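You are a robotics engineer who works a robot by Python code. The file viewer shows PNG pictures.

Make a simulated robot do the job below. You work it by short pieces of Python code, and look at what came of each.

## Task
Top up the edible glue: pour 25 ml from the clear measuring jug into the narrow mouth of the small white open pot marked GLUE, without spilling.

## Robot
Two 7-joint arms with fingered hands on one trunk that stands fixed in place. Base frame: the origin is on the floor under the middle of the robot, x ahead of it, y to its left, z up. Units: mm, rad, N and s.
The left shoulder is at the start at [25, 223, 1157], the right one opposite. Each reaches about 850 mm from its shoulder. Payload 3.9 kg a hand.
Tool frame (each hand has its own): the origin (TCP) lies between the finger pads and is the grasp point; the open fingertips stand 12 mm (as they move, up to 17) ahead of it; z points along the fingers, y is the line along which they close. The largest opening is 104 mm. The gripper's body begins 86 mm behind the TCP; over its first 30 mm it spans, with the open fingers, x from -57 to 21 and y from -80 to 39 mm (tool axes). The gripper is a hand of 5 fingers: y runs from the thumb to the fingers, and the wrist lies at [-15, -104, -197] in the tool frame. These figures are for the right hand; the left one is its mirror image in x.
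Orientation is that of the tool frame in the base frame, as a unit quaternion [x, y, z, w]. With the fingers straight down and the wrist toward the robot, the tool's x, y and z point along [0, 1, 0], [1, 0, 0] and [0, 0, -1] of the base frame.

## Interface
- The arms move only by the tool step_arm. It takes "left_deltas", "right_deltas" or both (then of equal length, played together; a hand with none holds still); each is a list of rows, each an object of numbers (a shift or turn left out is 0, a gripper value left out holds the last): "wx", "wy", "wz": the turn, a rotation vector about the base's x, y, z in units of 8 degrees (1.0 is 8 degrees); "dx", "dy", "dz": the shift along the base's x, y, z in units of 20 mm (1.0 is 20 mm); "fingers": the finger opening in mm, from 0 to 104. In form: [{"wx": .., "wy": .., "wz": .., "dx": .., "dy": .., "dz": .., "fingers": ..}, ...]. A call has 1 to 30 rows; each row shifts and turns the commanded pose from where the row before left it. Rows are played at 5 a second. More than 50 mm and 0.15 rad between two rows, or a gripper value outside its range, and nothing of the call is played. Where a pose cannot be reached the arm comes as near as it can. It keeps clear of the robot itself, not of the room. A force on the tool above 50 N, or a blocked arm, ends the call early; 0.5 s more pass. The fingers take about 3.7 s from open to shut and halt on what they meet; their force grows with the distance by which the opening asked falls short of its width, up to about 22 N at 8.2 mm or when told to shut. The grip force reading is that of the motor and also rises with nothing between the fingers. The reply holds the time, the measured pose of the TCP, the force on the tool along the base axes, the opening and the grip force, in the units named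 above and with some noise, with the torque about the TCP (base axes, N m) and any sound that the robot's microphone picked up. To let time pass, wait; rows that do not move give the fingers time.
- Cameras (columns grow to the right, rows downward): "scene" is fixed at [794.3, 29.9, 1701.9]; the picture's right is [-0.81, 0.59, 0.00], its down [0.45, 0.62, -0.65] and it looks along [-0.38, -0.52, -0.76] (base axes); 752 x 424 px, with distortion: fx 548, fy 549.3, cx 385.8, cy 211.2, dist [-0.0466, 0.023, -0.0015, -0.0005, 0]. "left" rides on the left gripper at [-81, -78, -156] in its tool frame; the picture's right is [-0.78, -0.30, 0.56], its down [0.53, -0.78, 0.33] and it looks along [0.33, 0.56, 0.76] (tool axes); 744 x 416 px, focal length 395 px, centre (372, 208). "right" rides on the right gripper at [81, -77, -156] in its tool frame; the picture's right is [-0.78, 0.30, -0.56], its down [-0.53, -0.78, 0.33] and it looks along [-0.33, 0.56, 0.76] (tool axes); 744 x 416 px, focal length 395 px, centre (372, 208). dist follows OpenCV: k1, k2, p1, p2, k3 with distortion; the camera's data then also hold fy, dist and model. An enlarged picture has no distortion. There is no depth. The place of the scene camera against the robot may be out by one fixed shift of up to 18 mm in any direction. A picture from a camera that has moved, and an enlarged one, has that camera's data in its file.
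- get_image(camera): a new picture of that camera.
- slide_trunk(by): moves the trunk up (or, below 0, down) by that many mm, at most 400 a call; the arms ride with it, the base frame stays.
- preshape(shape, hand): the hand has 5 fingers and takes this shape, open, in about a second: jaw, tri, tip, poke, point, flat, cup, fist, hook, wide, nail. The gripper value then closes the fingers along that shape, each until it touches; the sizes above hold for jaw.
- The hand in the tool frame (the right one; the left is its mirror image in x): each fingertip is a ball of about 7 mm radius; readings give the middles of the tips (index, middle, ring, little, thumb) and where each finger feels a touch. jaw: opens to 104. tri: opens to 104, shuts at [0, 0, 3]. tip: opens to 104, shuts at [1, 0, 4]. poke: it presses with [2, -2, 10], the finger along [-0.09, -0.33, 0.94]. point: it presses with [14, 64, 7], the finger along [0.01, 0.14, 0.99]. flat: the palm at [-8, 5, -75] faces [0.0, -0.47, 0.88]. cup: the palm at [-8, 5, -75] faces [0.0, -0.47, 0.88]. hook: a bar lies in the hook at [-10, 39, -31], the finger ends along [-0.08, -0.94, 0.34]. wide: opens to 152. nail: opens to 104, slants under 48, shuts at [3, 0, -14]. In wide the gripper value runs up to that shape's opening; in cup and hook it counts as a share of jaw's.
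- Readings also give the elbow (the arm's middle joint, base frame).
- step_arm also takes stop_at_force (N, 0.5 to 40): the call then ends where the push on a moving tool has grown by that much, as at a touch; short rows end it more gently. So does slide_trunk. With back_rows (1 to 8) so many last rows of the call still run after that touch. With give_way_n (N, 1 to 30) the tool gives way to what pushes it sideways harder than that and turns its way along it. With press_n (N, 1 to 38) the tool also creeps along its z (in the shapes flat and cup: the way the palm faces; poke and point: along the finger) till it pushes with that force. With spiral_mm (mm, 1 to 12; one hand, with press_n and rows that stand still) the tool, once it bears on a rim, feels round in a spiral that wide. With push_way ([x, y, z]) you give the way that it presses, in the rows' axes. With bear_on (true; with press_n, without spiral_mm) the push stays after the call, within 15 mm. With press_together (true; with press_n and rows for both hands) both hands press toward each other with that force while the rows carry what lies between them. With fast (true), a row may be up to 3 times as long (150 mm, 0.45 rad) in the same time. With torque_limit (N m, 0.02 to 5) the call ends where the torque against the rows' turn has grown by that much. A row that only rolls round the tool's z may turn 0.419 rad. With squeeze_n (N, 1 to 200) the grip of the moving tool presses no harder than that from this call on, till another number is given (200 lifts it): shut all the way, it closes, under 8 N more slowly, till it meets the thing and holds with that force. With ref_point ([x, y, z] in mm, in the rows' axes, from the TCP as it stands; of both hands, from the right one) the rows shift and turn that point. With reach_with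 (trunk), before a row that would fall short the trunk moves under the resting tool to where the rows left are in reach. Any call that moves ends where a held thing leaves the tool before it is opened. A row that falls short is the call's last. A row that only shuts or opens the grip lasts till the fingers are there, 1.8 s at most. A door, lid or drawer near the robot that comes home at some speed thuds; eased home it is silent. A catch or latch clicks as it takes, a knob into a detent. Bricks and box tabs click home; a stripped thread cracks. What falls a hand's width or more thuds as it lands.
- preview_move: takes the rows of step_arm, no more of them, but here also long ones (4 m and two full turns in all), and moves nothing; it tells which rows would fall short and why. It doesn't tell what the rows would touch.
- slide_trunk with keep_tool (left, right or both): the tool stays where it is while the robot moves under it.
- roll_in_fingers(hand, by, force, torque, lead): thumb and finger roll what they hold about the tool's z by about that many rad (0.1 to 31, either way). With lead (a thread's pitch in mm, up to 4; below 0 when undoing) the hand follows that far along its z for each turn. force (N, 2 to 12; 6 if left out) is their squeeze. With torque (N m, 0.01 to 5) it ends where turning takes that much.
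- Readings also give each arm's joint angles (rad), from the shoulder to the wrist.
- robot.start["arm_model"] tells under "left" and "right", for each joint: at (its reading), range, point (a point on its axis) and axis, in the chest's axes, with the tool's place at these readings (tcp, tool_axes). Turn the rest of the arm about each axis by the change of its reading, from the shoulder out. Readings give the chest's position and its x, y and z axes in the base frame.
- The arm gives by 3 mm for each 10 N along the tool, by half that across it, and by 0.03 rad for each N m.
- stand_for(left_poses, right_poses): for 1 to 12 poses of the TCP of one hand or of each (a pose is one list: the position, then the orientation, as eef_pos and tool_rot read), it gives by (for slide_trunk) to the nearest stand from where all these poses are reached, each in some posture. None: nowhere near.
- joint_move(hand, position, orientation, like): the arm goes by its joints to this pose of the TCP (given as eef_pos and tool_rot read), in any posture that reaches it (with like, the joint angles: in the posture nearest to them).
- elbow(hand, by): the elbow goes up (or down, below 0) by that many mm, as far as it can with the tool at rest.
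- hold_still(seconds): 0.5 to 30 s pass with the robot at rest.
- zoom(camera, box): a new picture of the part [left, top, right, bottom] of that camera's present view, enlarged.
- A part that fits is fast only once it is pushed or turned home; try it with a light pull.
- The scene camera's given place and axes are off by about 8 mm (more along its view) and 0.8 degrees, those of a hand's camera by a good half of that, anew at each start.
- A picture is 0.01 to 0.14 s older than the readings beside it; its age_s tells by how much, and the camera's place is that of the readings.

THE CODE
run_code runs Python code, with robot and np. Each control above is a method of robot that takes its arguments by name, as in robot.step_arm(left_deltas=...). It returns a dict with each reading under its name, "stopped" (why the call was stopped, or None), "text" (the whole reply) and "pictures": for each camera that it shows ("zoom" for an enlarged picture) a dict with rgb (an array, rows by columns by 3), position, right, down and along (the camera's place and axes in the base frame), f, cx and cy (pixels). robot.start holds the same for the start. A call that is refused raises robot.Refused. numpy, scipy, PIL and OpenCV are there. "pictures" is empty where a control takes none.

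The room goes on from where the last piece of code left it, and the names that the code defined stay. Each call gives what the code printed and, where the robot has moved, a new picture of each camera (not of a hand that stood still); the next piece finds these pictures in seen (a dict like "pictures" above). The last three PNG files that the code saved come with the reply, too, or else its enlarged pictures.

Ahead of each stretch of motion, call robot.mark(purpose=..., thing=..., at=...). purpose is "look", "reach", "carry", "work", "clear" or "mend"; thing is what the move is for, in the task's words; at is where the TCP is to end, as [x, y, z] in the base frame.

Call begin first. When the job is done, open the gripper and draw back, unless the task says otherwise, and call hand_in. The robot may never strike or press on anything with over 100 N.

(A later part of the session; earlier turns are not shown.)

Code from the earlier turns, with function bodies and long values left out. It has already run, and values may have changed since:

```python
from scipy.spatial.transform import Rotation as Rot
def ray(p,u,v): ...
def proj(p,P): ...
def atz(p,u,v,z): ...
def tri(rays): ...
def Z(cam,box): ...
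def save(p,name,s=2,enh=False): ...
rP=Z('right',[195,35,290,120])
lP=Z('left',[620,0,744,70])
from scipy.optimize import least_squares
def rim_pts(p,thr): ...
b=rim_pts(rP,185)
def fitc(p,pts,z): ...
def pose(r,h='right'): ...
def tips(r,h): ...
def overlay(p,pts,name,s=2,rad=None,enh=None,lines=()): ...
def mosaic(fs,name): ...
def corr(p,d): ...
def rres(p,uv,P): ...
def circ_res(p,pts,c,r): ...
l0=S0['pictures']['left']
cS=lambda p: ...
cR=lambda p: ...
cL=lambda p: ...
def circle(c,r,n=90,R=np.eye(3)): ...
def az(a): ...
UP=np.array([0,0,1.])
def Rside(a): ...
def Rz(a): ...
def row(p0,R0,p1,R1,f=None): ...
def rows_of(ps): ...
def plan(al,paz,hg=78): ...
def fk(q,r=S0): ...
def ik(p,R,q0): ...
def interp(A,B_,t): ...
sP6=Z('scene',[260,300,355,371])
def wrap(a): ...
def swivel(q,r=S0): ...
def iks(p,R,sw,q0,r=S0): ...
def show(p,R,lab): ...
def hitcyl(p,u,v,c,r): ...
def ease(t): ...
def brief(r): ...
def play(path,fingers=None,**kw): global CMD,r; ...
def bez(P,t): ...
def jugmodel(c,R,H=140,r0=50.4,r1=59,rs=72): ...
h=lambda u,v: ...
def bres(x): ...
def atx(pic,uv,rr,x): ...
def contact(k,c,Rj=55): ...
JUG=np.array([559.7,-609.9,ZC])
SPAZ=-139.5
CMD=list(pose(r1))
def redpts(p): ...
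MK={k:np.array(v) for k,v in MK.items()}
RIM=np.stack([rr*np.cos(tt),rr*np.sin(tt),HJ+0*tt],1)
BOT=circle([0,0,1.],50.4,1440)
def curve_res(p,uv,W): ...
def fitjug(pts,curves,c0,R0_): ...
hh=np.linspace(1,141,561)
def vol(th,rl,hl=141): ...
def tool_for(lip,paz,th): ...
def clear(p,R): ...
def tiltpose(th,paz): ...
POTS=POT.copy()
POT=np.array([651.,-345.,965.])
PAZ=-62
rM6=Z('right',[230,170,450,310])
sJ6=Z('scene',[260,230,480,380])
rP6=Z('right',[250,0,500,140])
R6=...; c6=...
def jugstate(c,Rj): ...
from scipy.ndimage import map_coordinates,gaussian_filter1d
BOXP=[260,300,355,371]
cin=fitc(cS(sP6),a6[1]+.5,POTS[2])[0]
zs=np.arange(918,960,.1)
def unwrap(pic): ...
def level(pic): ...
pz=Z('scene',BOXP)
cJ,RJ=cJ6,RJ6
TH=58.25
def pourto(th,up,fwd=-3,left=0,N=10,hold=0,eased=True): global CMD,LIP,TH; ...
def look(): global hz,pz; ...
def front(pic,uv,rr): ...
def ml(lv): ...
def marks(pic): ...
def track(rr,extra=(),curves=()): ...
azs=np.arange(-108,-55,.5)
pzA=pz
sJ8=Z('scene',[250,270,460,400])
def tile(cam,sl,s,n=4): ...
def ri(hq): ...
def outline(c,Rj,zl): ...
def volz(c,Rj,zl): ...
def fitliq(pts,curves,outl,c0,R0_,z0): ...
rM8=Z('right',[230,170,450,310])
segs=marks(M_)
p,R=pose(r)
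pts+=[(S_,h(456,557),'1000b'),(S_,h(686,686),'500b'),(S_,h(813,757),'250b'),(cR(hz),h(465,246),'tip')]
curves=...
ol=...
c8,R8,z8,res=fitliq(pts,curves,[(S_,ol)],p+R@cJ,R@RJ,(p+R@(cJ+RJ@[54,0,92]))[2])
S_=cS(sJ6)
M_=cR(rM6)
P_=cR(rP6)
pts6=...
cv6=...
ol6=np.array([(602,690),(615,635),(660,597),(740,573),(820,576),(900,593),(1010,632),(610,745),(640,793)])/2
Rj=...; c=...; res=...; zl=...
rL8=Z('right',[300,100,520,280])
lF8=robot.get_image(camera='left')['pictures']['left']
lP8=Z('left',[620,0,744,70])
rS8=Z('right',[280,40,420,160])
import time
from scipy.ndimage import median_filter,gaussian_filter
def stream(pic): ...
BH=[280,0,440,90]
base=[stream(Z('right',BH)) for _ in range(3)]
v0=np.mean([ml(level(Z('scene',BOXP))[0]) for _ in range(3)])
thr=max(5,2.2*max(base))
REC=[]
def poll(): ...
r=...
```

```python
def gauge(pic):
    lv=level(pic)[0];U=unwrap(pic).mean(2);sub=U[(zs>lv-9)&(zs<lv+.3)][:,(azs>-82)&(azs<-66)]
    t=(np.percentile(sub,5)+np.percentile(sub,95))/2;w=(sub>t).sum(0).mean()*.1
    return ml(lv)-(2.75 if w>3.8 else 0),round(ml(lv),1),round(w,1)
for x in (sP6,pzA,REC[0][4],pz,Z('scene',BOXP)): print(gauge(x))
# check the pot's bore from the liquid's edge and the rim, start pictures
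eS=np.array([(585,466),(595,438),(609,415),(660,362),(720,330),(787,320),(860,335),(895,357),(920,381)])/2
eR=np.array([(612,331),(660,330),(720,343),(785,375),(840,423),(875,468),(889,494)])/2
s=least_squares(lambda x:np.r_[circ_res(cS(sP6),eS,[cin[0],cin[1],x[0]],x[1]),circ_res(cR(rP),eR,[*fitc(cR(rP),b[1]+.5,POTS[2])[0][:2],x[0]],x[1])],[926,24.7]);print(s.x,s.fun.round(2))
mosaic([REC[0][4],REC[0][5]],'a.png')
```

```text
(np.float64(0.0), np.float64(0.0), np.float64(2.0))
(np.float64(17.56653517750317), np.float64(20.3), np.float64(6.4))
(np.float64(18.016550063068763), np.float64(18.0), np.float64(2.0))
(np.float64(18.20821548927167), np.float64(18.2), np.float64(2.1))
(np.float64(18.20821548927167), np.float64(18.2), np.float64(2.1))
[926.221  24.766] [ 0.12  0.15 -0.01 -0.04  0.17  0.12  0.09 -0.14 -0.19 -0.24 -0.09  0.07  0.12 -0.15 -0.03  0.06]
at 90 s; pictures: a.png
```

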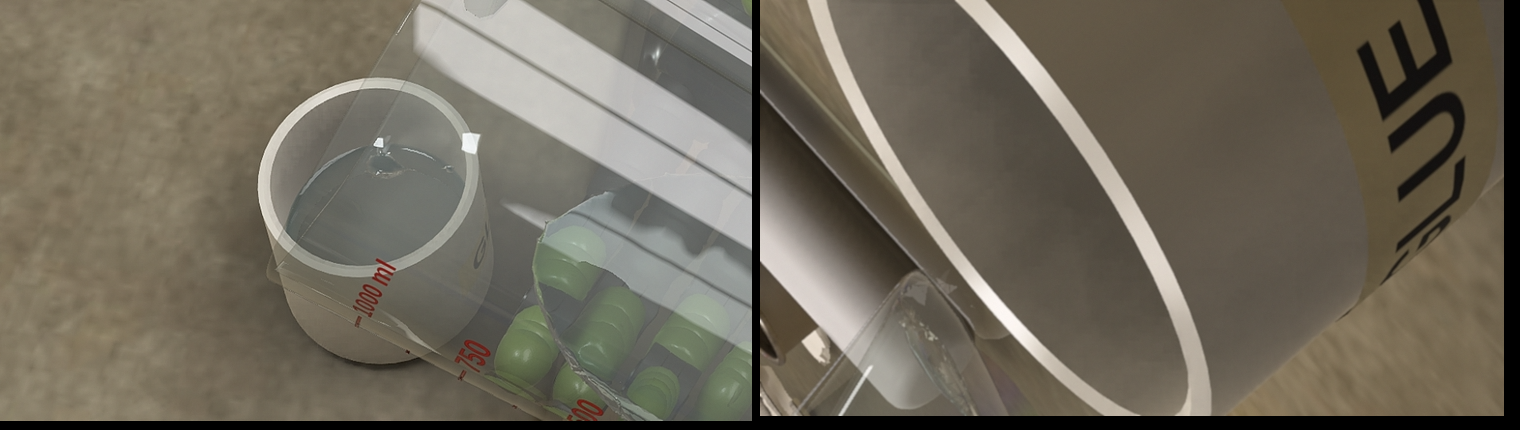

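```python
REC=[]
def poll():
    a_=Z('scene',BOXP);b_=Z('right',BH);g=gauge(a_);s=stream(b_);REC.append((time.time(),TH,g,s,a_,b_));return g[0],s
robot.mark(purpose='work',thing='pour the last 7 ml into the GLUE pot',at=tiltpose(76,PAZ)[0].tolist())
try:
    r=pourto(75.8,12.5,fwd=-1.5,N=13)
    done=False;ns=0;best=18.4
    while not done and TH<79:
        quiet=0
        while quiet<5:
            v,s=poll()
            if v>best+.15: best=v;quiet=0
            else: quiet+=1
            if s>thr: ns+=1
            if v>=23.5 or v<15 or ns>=45: done=True;break
            time.sleep(.12)
        if not done:
            r=pourto(TH+.35,12.5,fwd=-1.5,N=2,eased=False)
            if r['stopped']:break
finally:
    r=pourto(68,15,fwd=-2,N=6,hold=4)
for x in REC: print(round(x[0]-REC[0][0],1),round(x[1],2),np.round(x[2],1),round(x[3],1))
look();print(gauge(pz))
```

```text
t 92.6 None cmd 75.8 {'tilt': 75.77, 'lowaz': -0.0, 'fwd': -3.4, 'left': -1.3, 'up': 14.4} [0.325, 0.625, -0.14, 1.787, 1.051, -0.419, 2.573] []
t 94.1 None cmd 76.15 {'tilt': 76.25, 'lowaz': 0.5, 'fwd': -2.7, 'left': -1.7, 'up': 12.0} [0.325, 0.623, -0.136, 1.789, 1.049, -0.429, 2.583] []
t 97.4 None cmd 76.5 {'tilt': 76.25, 'lowaz': 0.5, 'fwd': -2.9, 'left': -1.6, 'up': 12.1} [0.326, 0.623, -0.136, 1.789, 1.049, -0.429, 2.583] []
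t 98.1 None cmd 76.85 {'tilt': 76.96, 'lowaz': 0.3, 'fwd': -2.7, 'left': -1.9, 'up': 11.0} [0.325, 0.621, -0.134, 1.787, 1.056, -0.429, 2.587] []
t 99.0 None cmd 77.2 {'tilt': 76.91, 'lowaz': 0.3, 'fwd': -1.8, 'left': -2.4, 'up': 12.9} [0.326, 0.62, -0.131, 1.789, 1.052, -0.435, 2.59] []
t 99.7 None cmd 77.55 {'tilt': 77.65, 'lowaz': 0.2, 'fwd': -2.3, 'left': -2.1, 'up': 12.4} [0.328, 0.616, -0.127, 1.791, 1.051, -0.44, 2.599] []
t 100.6 None cmd 77.9 {'tilt': 78.07, 'lowaz': 0.7, 'fwd': -1.8, 'left': -2.3, 'up': 12.2} [0.33, 0.614, -0.122, 1.792, 1.047, -0.452, 2.613] []
t 101.2 None cmd 78.25 {'tilt': 78.12, 'lowaz': 0.6, 'fwd': -2.5, 'left': -1.1, 'up': 12.5} [0.33, 0.613, -0.122, 1.792, 1.044, -0.452, 2.613] []
t 102.0 None cmd 78.6 {'tilt': 78.77, 'lowaz': 0.5, 'fwd': -3.9, 'left': 0.6, 'up': 11.8} [0.333, 0.609, -0.12, 1.791, 1.047, -0.457, 2.62] []
t 102.4 None cmd 78.95 {'tilt': 78.77, 'lowaz': 0.5, 'fwd': -3.8, 'left': 0.5, 'up': 12.0} [0.333, 0.609, -0.12, 1.791, 1.047, -0.457, 2.62] []
t 103.0 None cmd 79.3 {'tilt': 79.42, 'lowaz': 0.2, 'fwd': -2.7, 'left': -0.1, 'up': 12.4} [0.333, 0.607, -0.117, 1.791, 1.052, -0.459, 2.625] []
t 105.1 None cmd 68 {'tilt': 68.39, 'lowaz': 0.2, 'fwd': -3.9, 'left': -0.7, 'up': 14.2} [0.316, 0.649, -0.185, 1.773, 1.052, -0.351, 2.456] []
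0.0 75.8 [18.2 18.2  2.1] 4.0
6.3 75.8 [18.2 18.2  2.1] 3.9
13.8 75.8 [18.2 18.2  2.1] 3.5
20.5 75.8 [18.2 18.2  2.1] 4.2
27.0 75.8 [18.2 18.2  2.1] 3.7
41.9 76.15 [18.4 18.4  2.1] 18.2
49.2 76.15 [18.8 18.8  2.1] 38.0
57.7 76.15 [18.8 18.8  2.1] 19.3
65.6 76.15 [19.1 21.8  6.3] 44.0
73.5 76.15 [19.9 22.6  5.6] 39.8
81.6 76.15 [20.1 22.8  6.3] 51.4
89.0 76.15 [20.2 23.   6.4] 28.2
96.5 76.15 [20.8 23.6  5.9] 27.5
103.8 76.15 [21.2 24.   5.9] 76.0
110.6 76.15 [21.2 24.   6.3] 34.8
118.1 76.15 [21.6 24.3  6.3] 66.7
125.7 76.15 [22.  24.7  5.9] 27.5
133.4 76.15 [22.4 25.1  5.6] 16.8
140.8 76.15 [22.2 24.9  6.3] 7.6
147.6 76.15 [22.5 25.3  5.7] 35.5
149.0 76.15 [22.4 25.1  5.7] 36.7
150.3 76.15 [22.4 25.1  5.7] 37.5
151.6 76.15 [22.4 25.1  5.7] 35.6
152.9 76.15 [22.5 25.3  5.7] 34.6
154.2 76.15 [22.4 25.1  5.7] 37.0
163.3 76.5 [22.5 25.3  6.3] 3.9
164.4 76.5 [22.5 25.3  6.3] 4.1
165.7 76.5 [22.4 25.1  6.4] 4.0
166.9 76.5 [22.5 25.3  6.4] 3.9
168.1 76.5 [22.5 25.3  6.4] 4.1
175.8 76.85 [22.8 22.8  2.1] 4.0
177.0 76.85 [22.8 22.8  2.1] 3.6
178.1 76.85 [23.  23.   2.1] 3.7
179.5 76.85 [22.8 22.8  2.1] 3.7
180.7 76.85 [22.8 22.8  2.1] 3.6
182.0 76.85 [23.  23.   2.1] 4.0
183.2 76.85 [22.8 22.8  2.1] 3.5
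184.7 76.85 [22.8 22.8  2.1] 3.8
192.5 77.2 [22.6 22.6  2.1] 3.7
193.7 77.2 [22.6 22.6  2.1] 3.4
195.0 77.2 [22.8 22.8  2.1] 3.8
196.2 77.2 [22.6 22.6  2.1] 3.9
197.5 77.2 [22.6 22.6  2.1] 3.8
204.5 77.55 [22.6 22.6  2.2] 4.0
205.7 77.55 [22.6 22.6  2.2] 3.9
206.9 77.55 [22.4 22.4  2.2] 4.1
208.1 77.55 [22.4 22.4  2.2] 4.2
209.4 77.55 [22.6 22.6  2.2] 3.9
216.8 77.9 [22.4 22.4  2.2] 3.5
218.0 77.9 [22.2 22.2  2.2] 3.7
219.2 77.9 [22.4 22.4  2.2] 3.4
220.5 77.9 [22.4 22.4  2.2] 3.7
221.8 77.9 [22.4 22.4  2.2] 3.5
228.3 78.25 [22.4 22.4  2.2] 3.6
229.7 78.25 [22.4 22.4  2.2] 3.7
230.9 78.25 [22.6 22.6  2.1] 3.9
232.1 78.25 [22.4 22.4  2.1] 4.0
233.3 78.25 [22.4 22.4  2.2] 3.8
239.9 78.6 [22.4 22.4  2.2] 4.3
241.2 78.6 [22.4 22.4  2.2] 3.9
242.5 78.6 [22.4 22.4  2.2] 4.3
243.7 78.6 [22.2 22.2  2.2] 4.3
245.0 78.6 [22.6 22.6  2.2] 4.0
250.4 78.95 [22.6 22.6  2.2] 3.8
251.6 78.95 [22.4 22.4  2.1] 3.9
253.0 78.95 [22.6 22.6  2.2] 4.4
254.3 78.95 [22.6 22.6  2.2] 4.4
255.7 78.95 [22.4 22.4  2.2] 4.1
level (np.float64(938.4), np.float64(937.1)) ml [23.    20.508]
(np.float64(22.99985114434316), np.float64(23.0), np.float64(2.2))
at 105 s; pictures: scene, a.png, b.png, c.png
```

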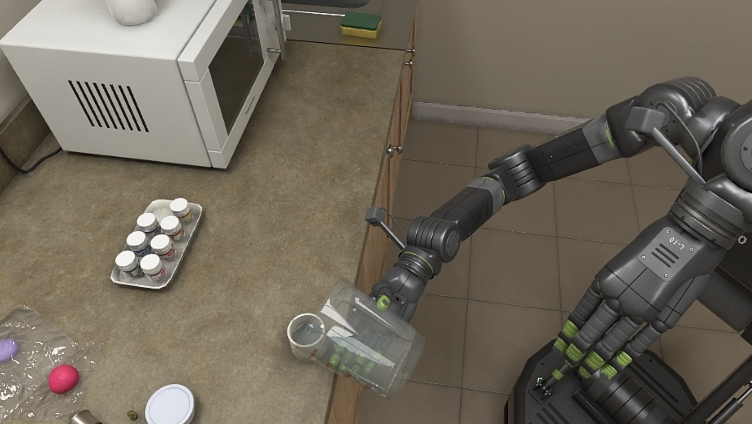

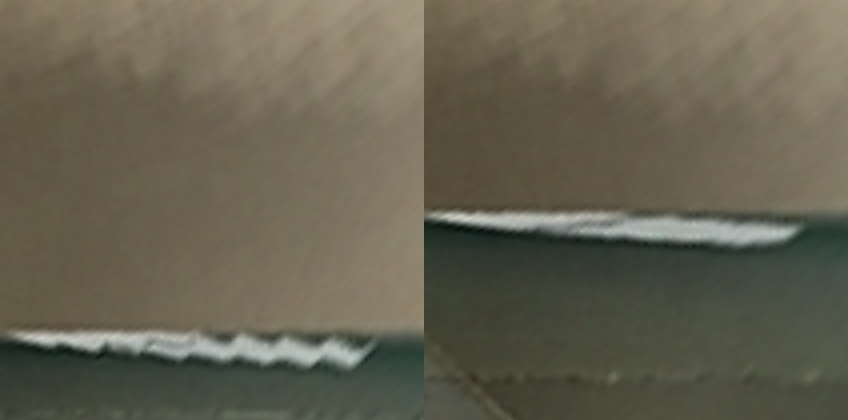

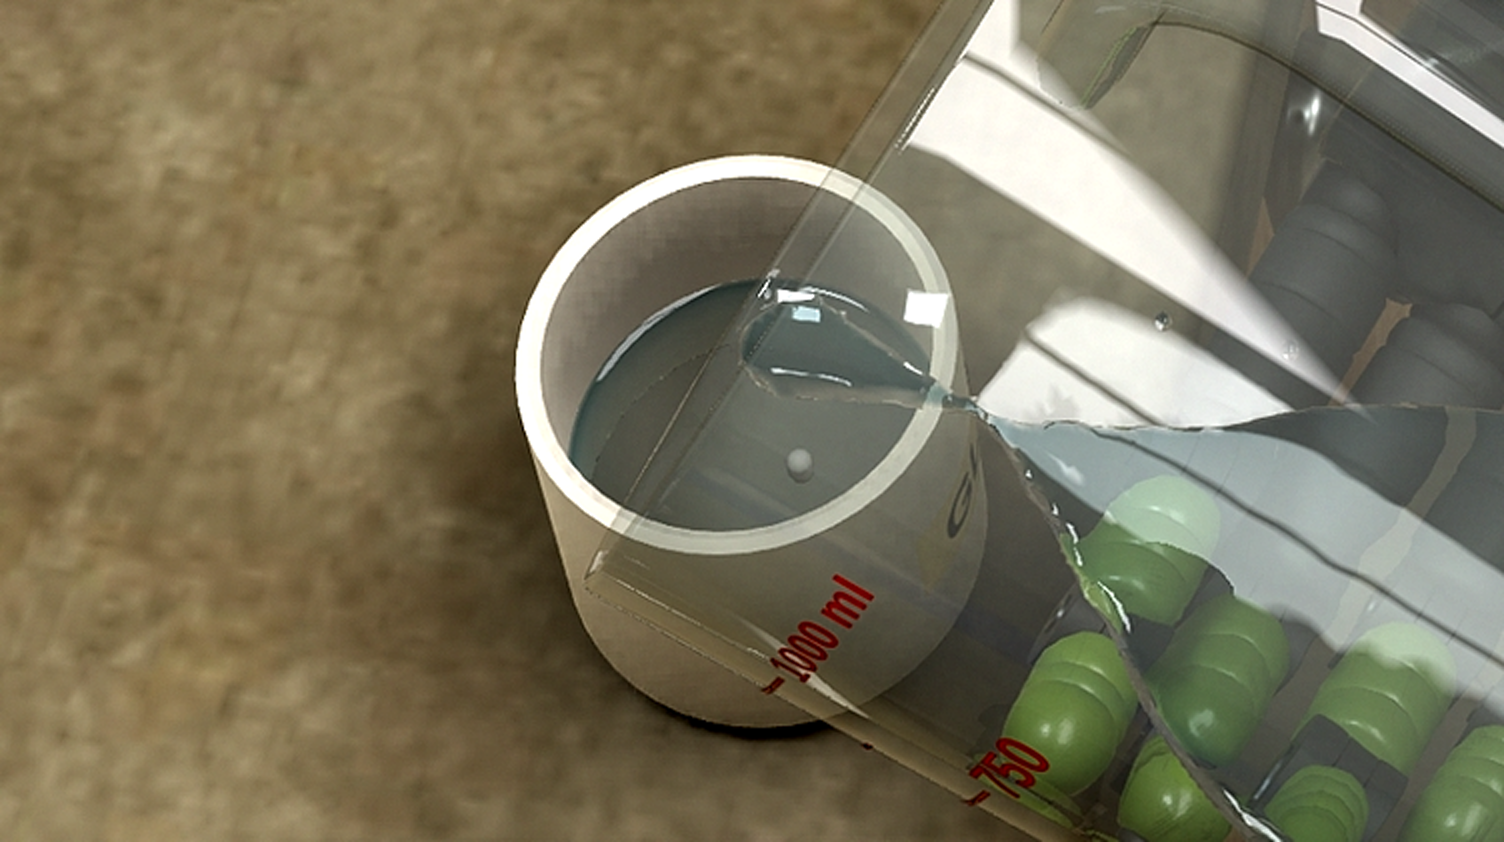

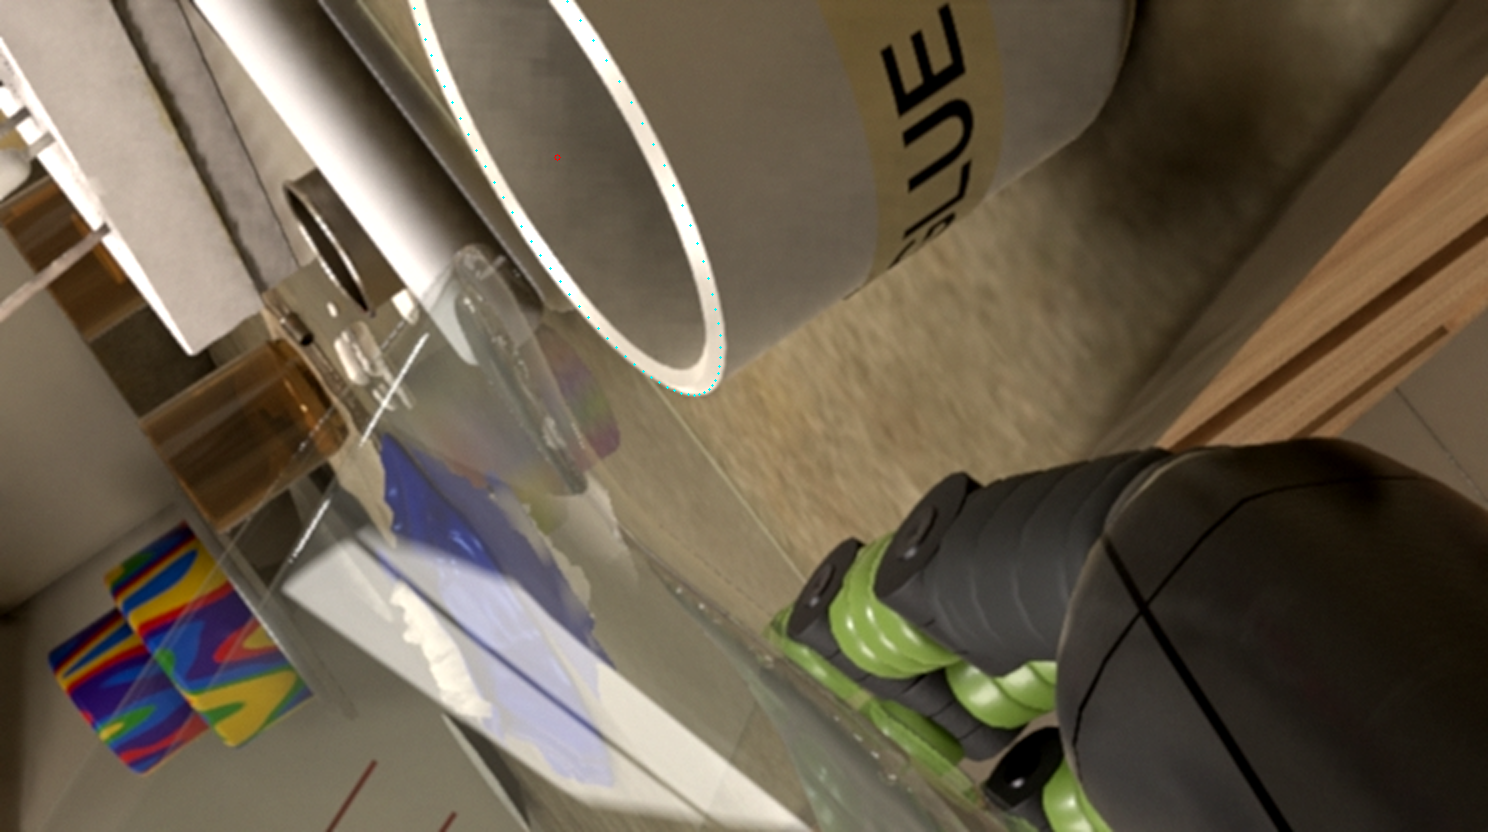

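```python
look();print([gauge(Z('scene',BOXP)) for _ in range(2)])
mosaic([REC[i][4] for i in (4,17,22,36,len(REC)-1)]+[pz],'a.png')
mosaic([REC[i][5] for i in (4,6,12,22,36,len(REC)-1)],'b.png')
def edgez(pic):
    U=unwrap(pic);lv=level(pic)[0];f=U[...,0]-0.5*(U[...,1]+U[...,2]);out=[]
    for j in range(0,len(azs)-14,15):
        g=gaussian_filter1d(f[:,j:j+15].mean(1),4,order=1);m=abs(zs-lv)<1.5;w=np.maximum(g[m]-g[m].max()*.5,0);out.append((zs[m]*w).sum()/w.sum())
    return np.array(out)
print(edgez(sP6),edgez(pz),(edgez(pz)-edgez(sP6))*np.pi*24.77**2/1000)
```

```text
level (np.float64(938.6), np.float64(937.4)) ml [23.383 21.083]
[(np.float64(23.766512849154555), np.float64(23.8), np.float64(2.2)), (np.float64(23.57484742295187), np.float64(23.6), np.float64(2.2))]
[926.31  926.398 926.426 926.433 926.458 926.568 926.488] [938.513 938.409 938.512 938.666 938.813 938.73  938.707] [23.52  23.153 23.297 23.58  23.813 23.442 23.554]
at 111 s; pictures: c.png, a.png, b.png
```

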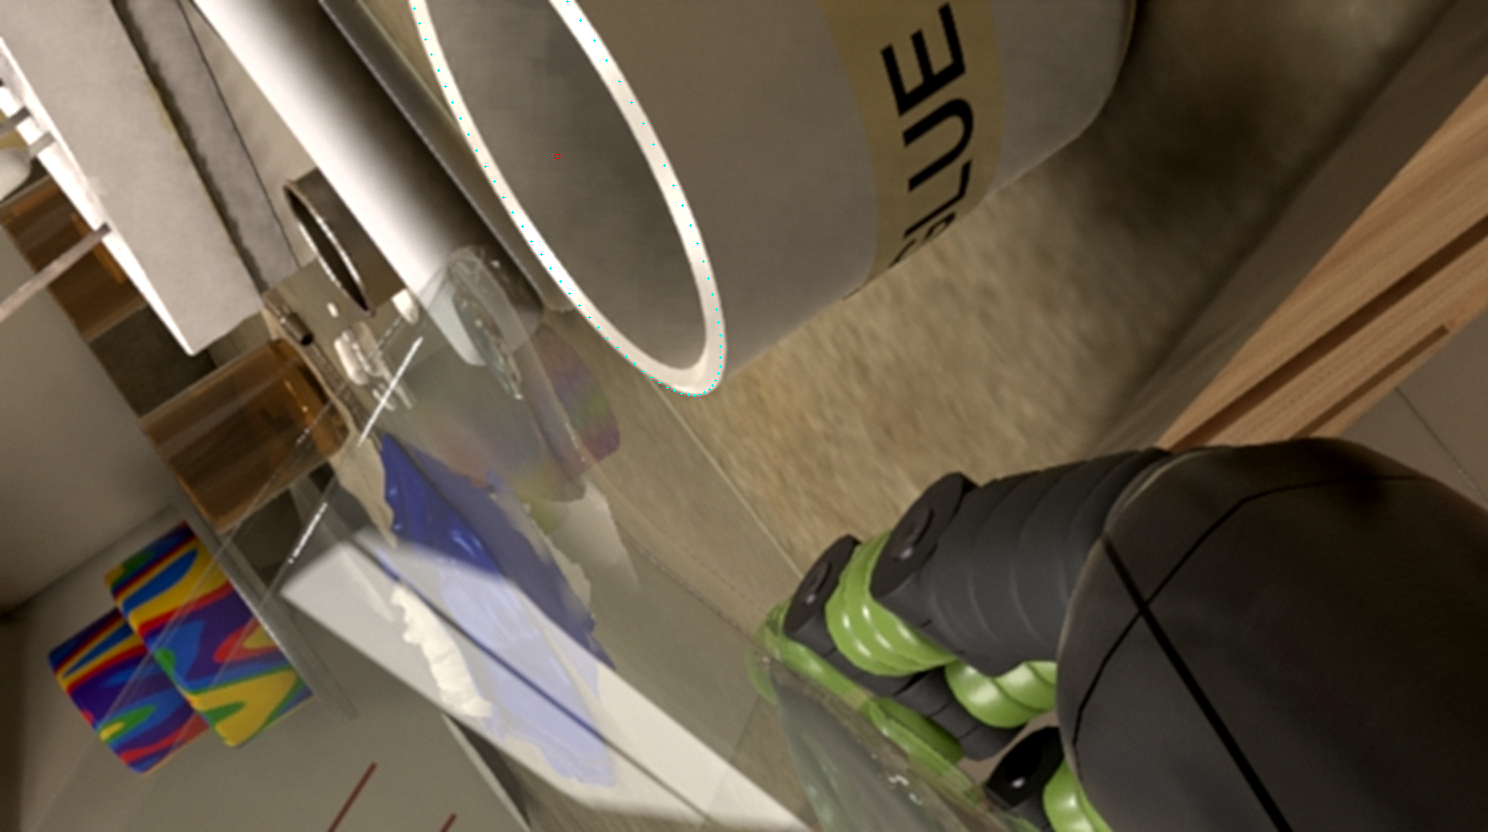

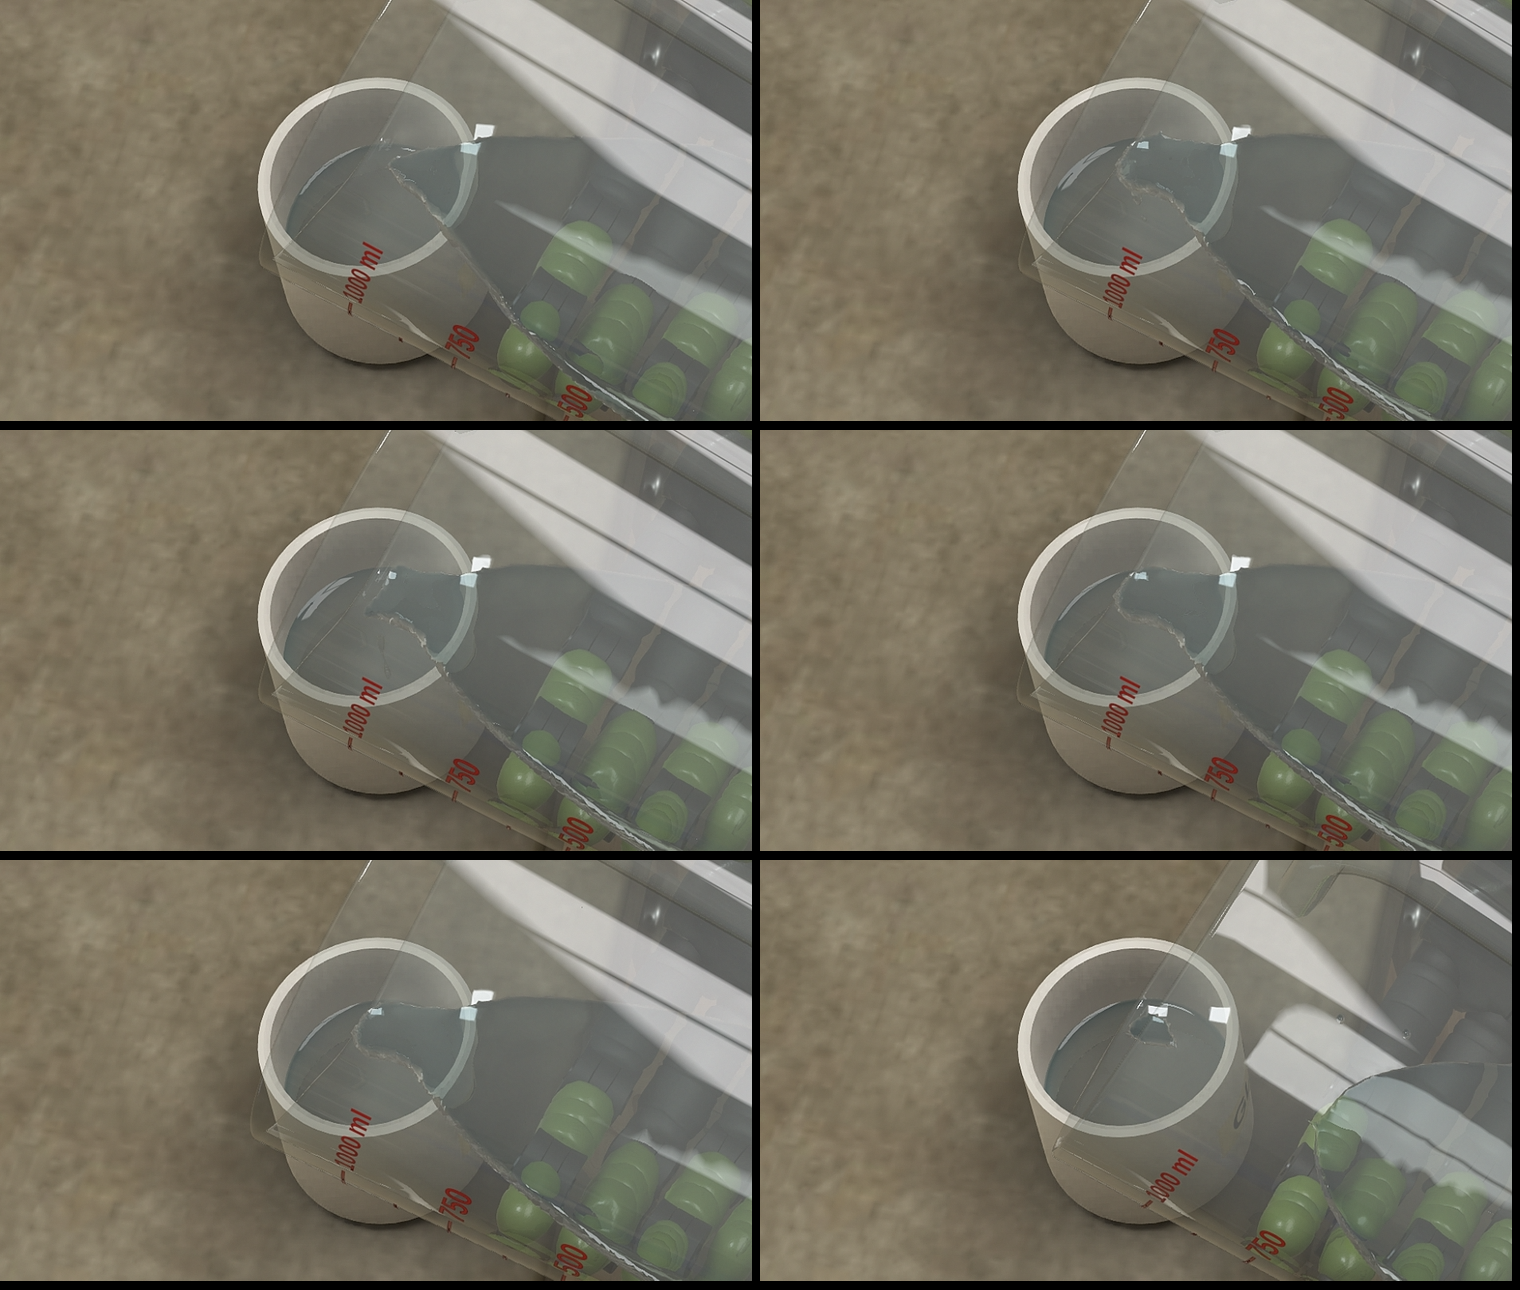

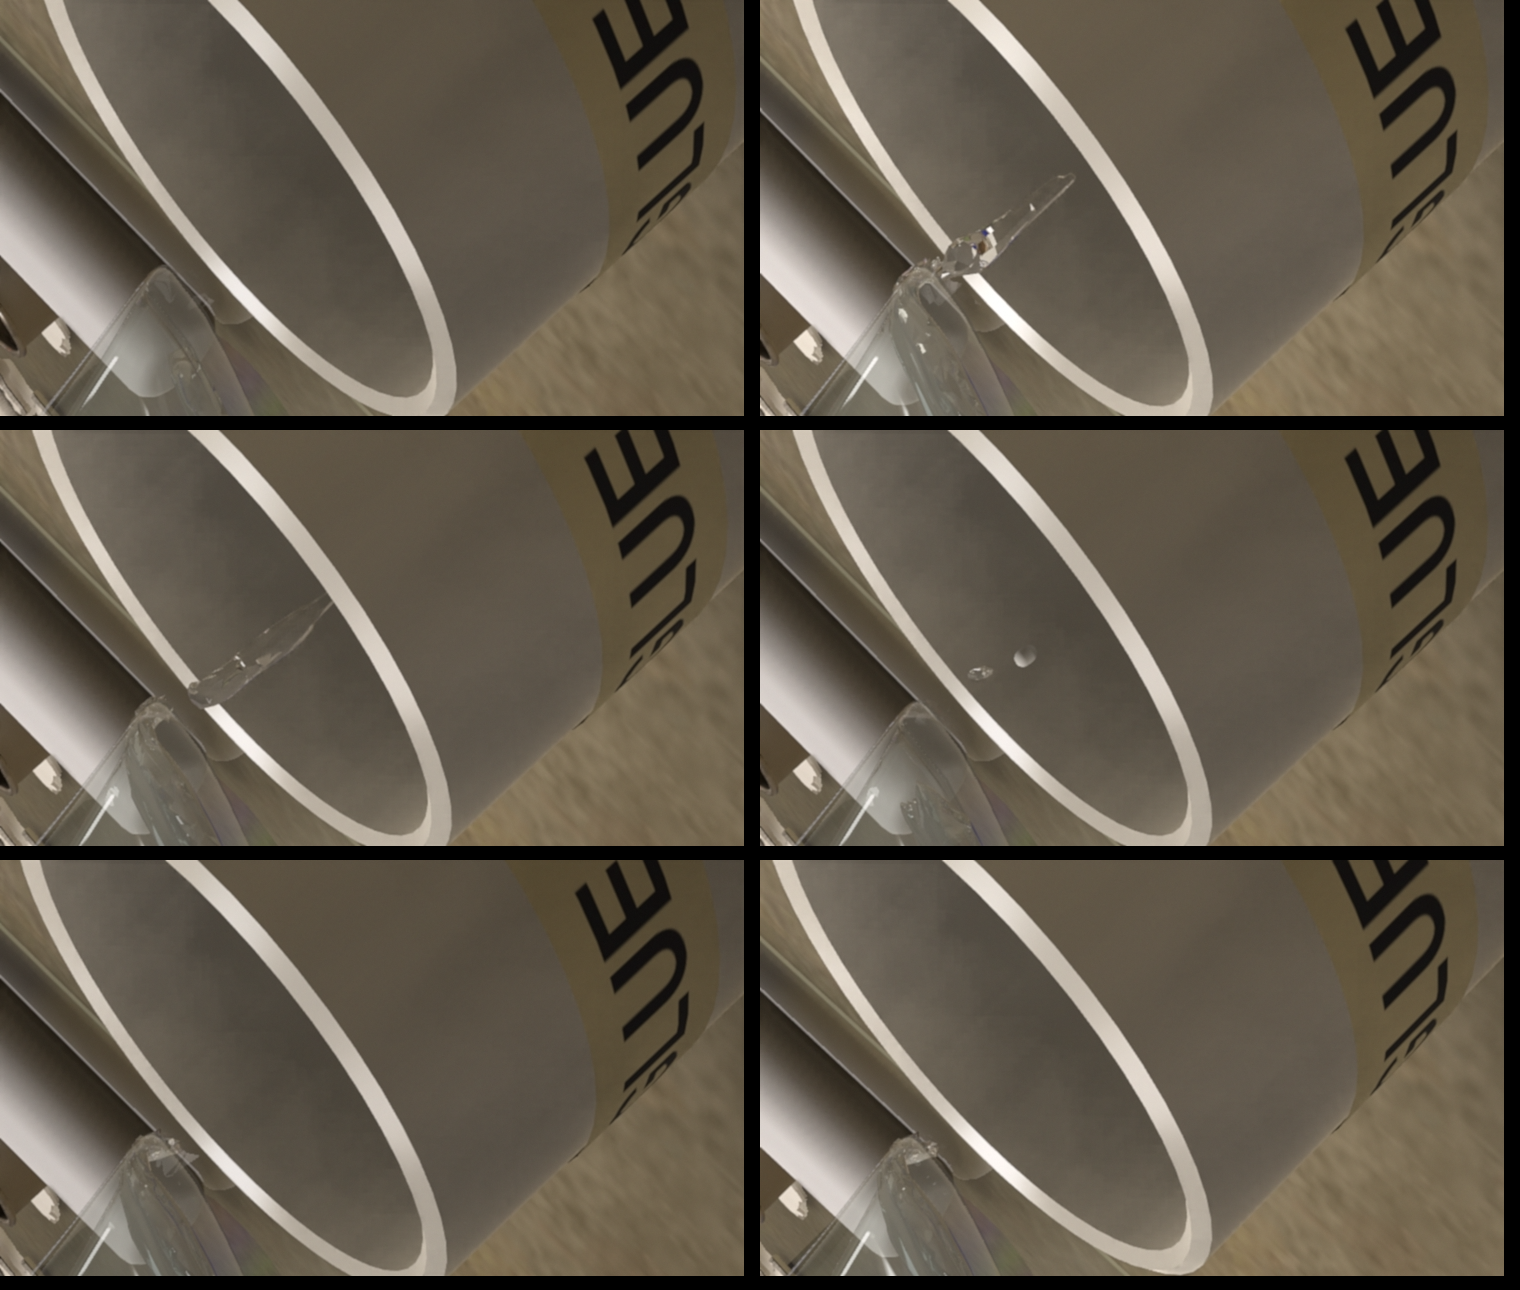

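```python
REC=[]
robot.mark(purpose='work',thing='pour the last 1.5 ml into the GLUE pot',at=tiltpose(77,PAZ)[0].tolist())
try:
    r=pourto(76.9,12.5,fwd=-1,N=14)
    done=False
    while not done and TH<78:
        for _ in range(5):
            v,s=poll()
            if (s>thr and v>23.4) or v>=24.1: done=True;break
            time.sleep(.12)
        if not done:
            r=pourto(TH+.35,12.5,fwd=-1,N=2,eased=False)
            if r['stopped']:break
finally:
    r=pourto(66,17,fwd=-2,N=7,hold=4)
for x in REC: print(round(x[0]-REC[0][0],1),round(x[1],2),np.round(x[2],1),round(x[3],1))
look();print(gauge(pz))
```

```text
t 114.0 None cmd 76.9 {'tilt': 76.82, 'lowaz': 0.1, 'fwd': -0.9, 'left': -0.0, 'up': 11.7} [0.332, 0.625, -0.141, 1.782, 1.061, -0.422, 2.581] []
t 115.9 None cmd 77.25 {'tilt': 77.21, 'lowaz': 0.6, 'fwd': -2.2, 'left': 0.2, 'up': 12.8} [0.333, 0.62, -0.136, 1.785, 1.052, -0.438, 2.595] []
t 118.2 None cmd 66 {'tilt': 65.84, 'lowaz': 0.3, 'fwd': -2.3, 'left': -0.2, 'up': 16.6} [0.321, 0.66, -0.201, 1.766, 1.038, -0.332, 2.435] []
0.0 76.9 [23.8 23.8  2.2] 3.8
3.7 76.9 [23.8 23.8  2.2] 4.0
7.1 76.9 [23.8 23.8  2.2] 3.9
10.7 76.9 [23.8 23.8  2.2] 3.9
14.3 76.9 [24.  24.   2.2] 3.4
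22.6 77.25 [24.7 24.7  2.2] 4.1
level (np.float64(941.7), np.float64(941.8)) ml [29.325 29.516]
(np.float64(26.57481020903766), np.float64(29.3), np.float64(6.3))
at 118 s; pictures: scene, right, a.png, b.png, c.png
```

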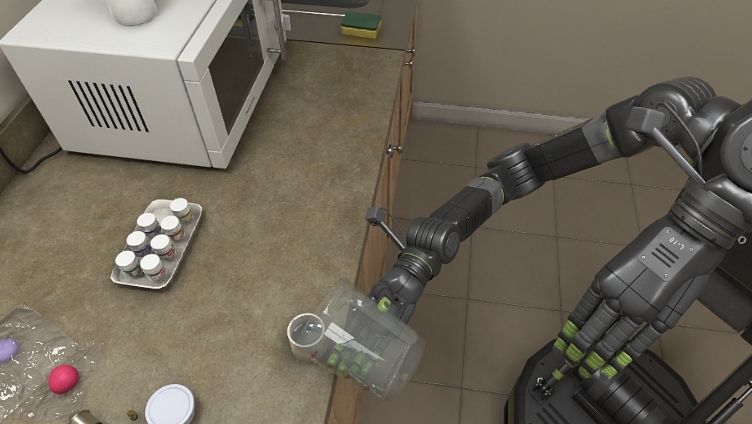

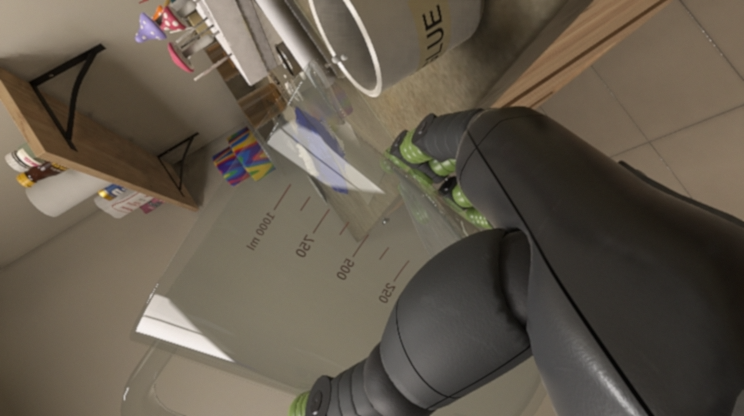

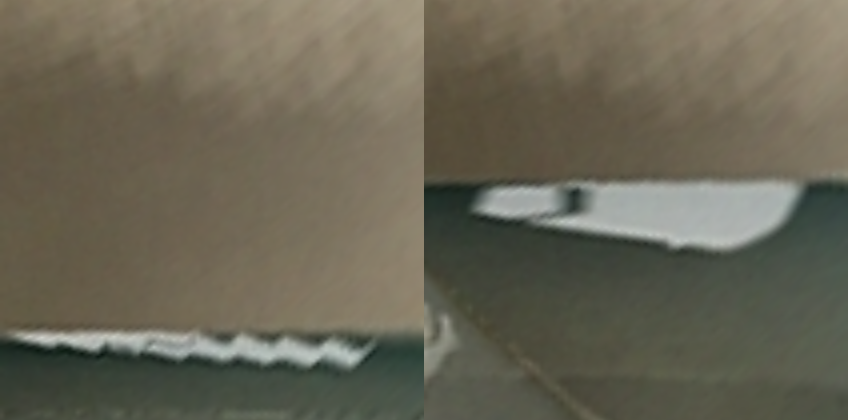

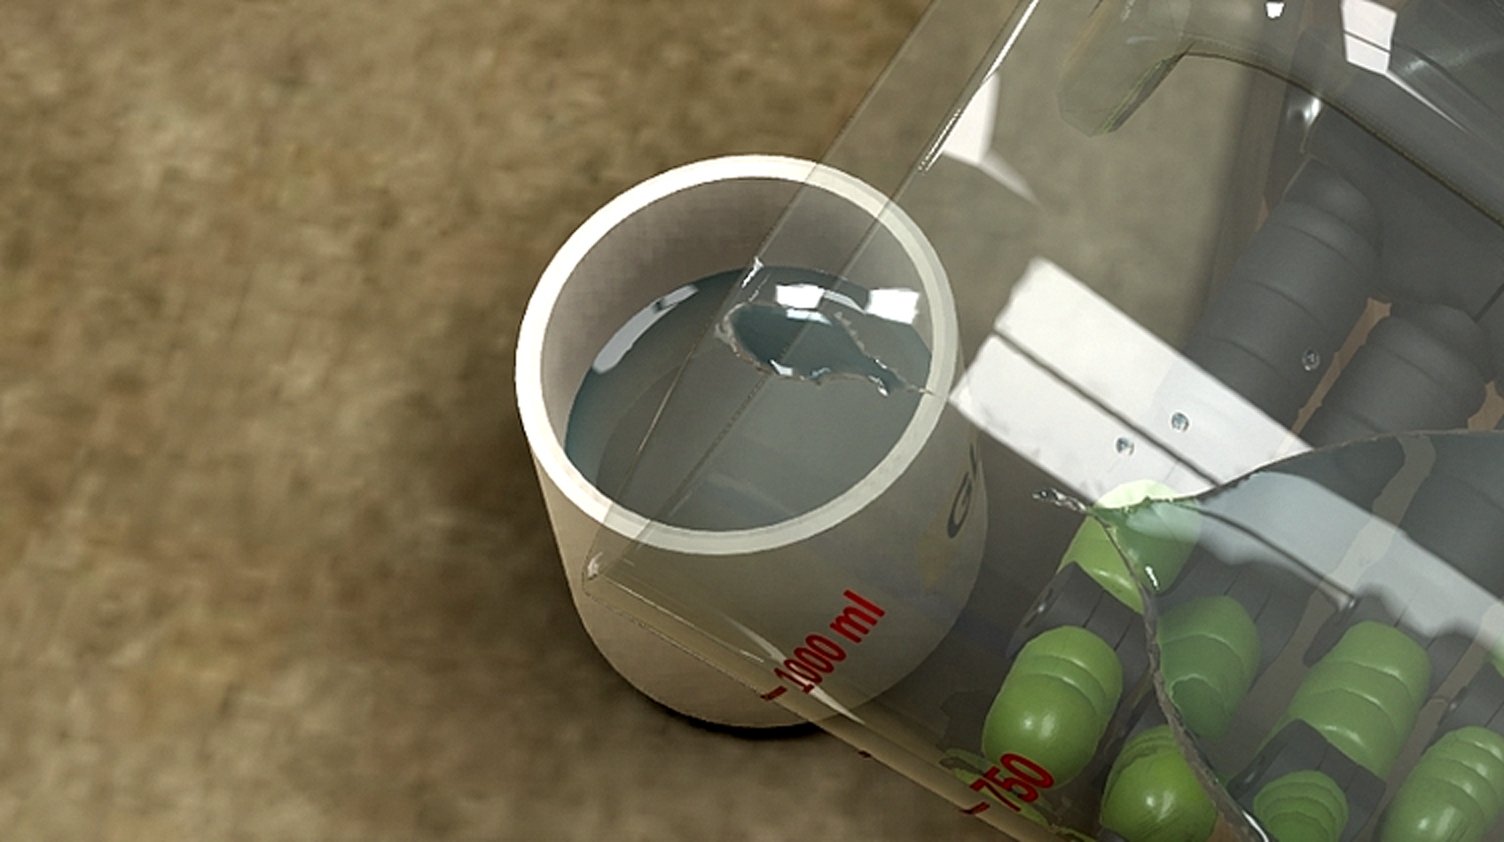

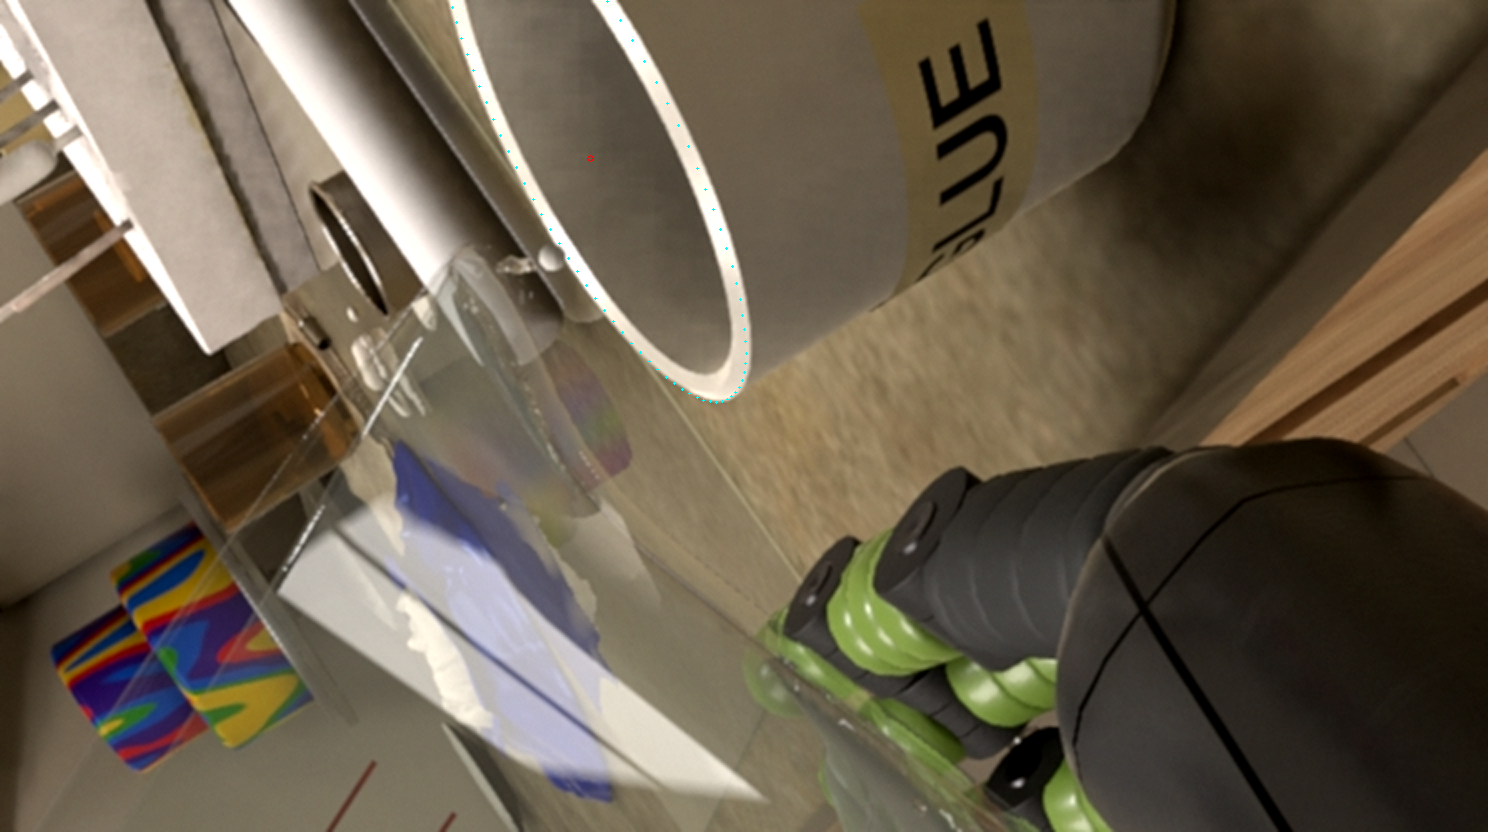

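```python
A=tuple(CMD)
def backpose(th):
    return tool_for(POT+UP*np.interp(th,[20,30,40,50,57,66],[124,102,80,52,33,17])-az(PAZ)*np.interp(th,[20,40,57,66],[30,14,4,2]),PAZ,th)
N=18;path1=[backpose(66-46*ease(i/N)) for i in range(1,N+1)]
A2=path1[-1]
cJp,RJp=cJ,RJ
def place_pose(up,cJ_,RJ_):
    R=Rz(SPAZ)@RJ_.T;return JUG+UP*up-R@cJ_,R
E2_=place_pose(35,cJ,RJ)
N=30;path2=[]
Rup=tool_for(POT,PAZ,0)
for i in range(1,N+1):
    t=ease(i/N);Ru=interp(Rup,E2_,t)[1];th=20*(1-ease(min(1,i/N/.45)))
    path2.append((bez([A2[0],[545,-300,1095],[545,-520,1075],E2_[0]],t),Rot.from_rotvec(az(PAZ+90)*np.radians(th)).as_matrix()@Ru))
cl=np.array([clear(*x) for x in path1+path2]);print(cl.min(0),cl[18:].min(0))
pv=robot.preview_move(right_deltas=rows_of([A]+(path1+path2)[1::2]+[place_pose(0,cJ,RJ)]))['text'];print(pv)
assert 'every row' in pv and cl[:,0].min()>13
robot.mark(purpose='carry',thing='clear measuring jug',at=place_pose(0,cJ,RJ)[0].tolist())
r=play(path1);print(r['stopped'],r['right_touch'])
assert not r['stopped']
r=play(path2);brief(r)
r9=r;sJ9=Z('scene',[190,110,370,250]);rM9=Z('right',[230,170,450,310]);pz=Z('scene',BOXP);print(gauge(pz),(edgez(pz)-edgez(sP6))*np.pi*24.77**2/1000)
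save(sJ9,'a.png',2,(40,170));save(rM9,'b.png',2,(40,180));save(pz,'c.png',2,(50,200))
```

```text
[10.3 22.9 96. ] [24.1 35.  96. ]
every row is in reach
right fingertips at the last pose, as now bent (base frame): [[532.0, -669.0, 995.0], [537.0, -667.0, 978.0], [538.0, -665.0, 962.0], [521.0, -657.0, 944.0], [570.0, -551.0, 986.0]]
Traceback (most recent call last):
  File "code49", line 18, in <module>
    assert 'every row' in pv and cl[:,0].min()>13
           ^^^^^^^^^^^^^^^^^^^^^^^^^^^^^^^^^^^^^^
AssertionError
at 122 s; pictures: scene
```

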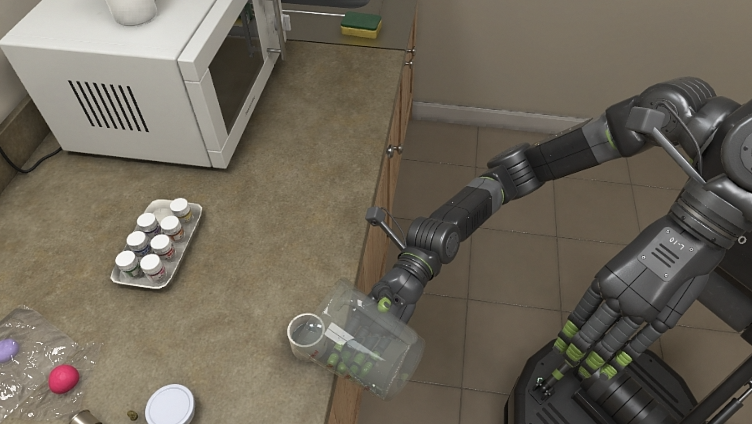

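```python
def backpose(th):
    return tool_for(POT+UP*np.interp(th,[20,30,40,50,57,66],[124,106,85,60,40,17])-az(PAZ)*np.interp(th,[20,40,57,66],[30,16,6,2]),PAZ,th)
N=18;path1=[backpose(66-46*ease(i/N)) for i in range(1,N+1)]
cl=np.array([clear(*x) for x in path1+path2]);print(cl.min(0));assert cl[:,0].min()>13
robot.mark(purpose='carry',thing='clear measuring jug',at=place_pose(0,cJ,RJ)[0].tolist())
r=play(path1);print(r['stopped'],r['right_touch'])
assert not r['stopped']
r=play(path2);brief(r)
r9=r;sJ9=Z('scene',[190,110,370,250]);rM9=Z('right',[230,170,450,310]);pz=Z('scene',BOXP);print(gauge(pz),(edgez(pz)-edgez(sP6))*np.pi*24.77**2/1000)
save(sJ9,'a.png',2,(40,170));save(rM9,'b.png',2,(40,180));save(pz,'c.png',2,(50,200))
```

```text
[13.2 23.2 96. ]
None [[7.9, 55.2, -21.3], [-10.0, 57.4, 0.6], [-27.1, 55.1, -2.4], [-42.9, 49.1, -20.6], [0.9, -51.1, -3.1]]
t 132.7 stopped None
  right_eef_pos [552.0, -606.7, 1022.5]
  right_tool_rot [0.676, -0.08, 0.724, 0.109]
  right_wrist_force [-0.4, 0.1, -2.7]
  right_moment [0.02, 0.02, 0.02]
  right_finger_gap 102.7
  right_grip_force 16.6
  right_shape wide
  right_fingertips [[6.4, 66.7, -1.8], [-11.1, 61.5, 1.2], [-26.6, 59.7, 0.5], [-43.2, 55.8, -19.1], [0.1, -58.5, 0.7]]
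  right_touch [[7.9, 55.8, -22.6], [-9.5, 56.9, 0.7], [-26.7, 54.4, -2.9], [-42.4, 48.7, -20.2], [1.0, -51.3, -4.8]]
  right_joint angles [0.419, 0.229, 0.511, 1.621, -0.766, -0.531, 2.264]
  right_elbow [154.5, -305.4, 869.0]
  right joints allow a turn about the tool's z of [3.84, -0.349]
  trunk travel left (down, up) [-274.0, 118.0]
  chest position [-13.3, -2.7, 1158.5]
  chest axes [[0.9986, 0.0001, -0.0525], [0.0, 1.0, 0.002], [0.0525, -0.002, 0.9986]]
  err [ 0.033  1.774 -0.25 ] [-1.008 -0.488 -0.172]
(np.float64(26.64149424219745), np.float64(26.6), np.float64(2.2)) [26.678 26.531 26.503 26.675 27.064 26.565 26.447]
at 133 s; pictures: scene, right, a.png, b.png, c.png
```

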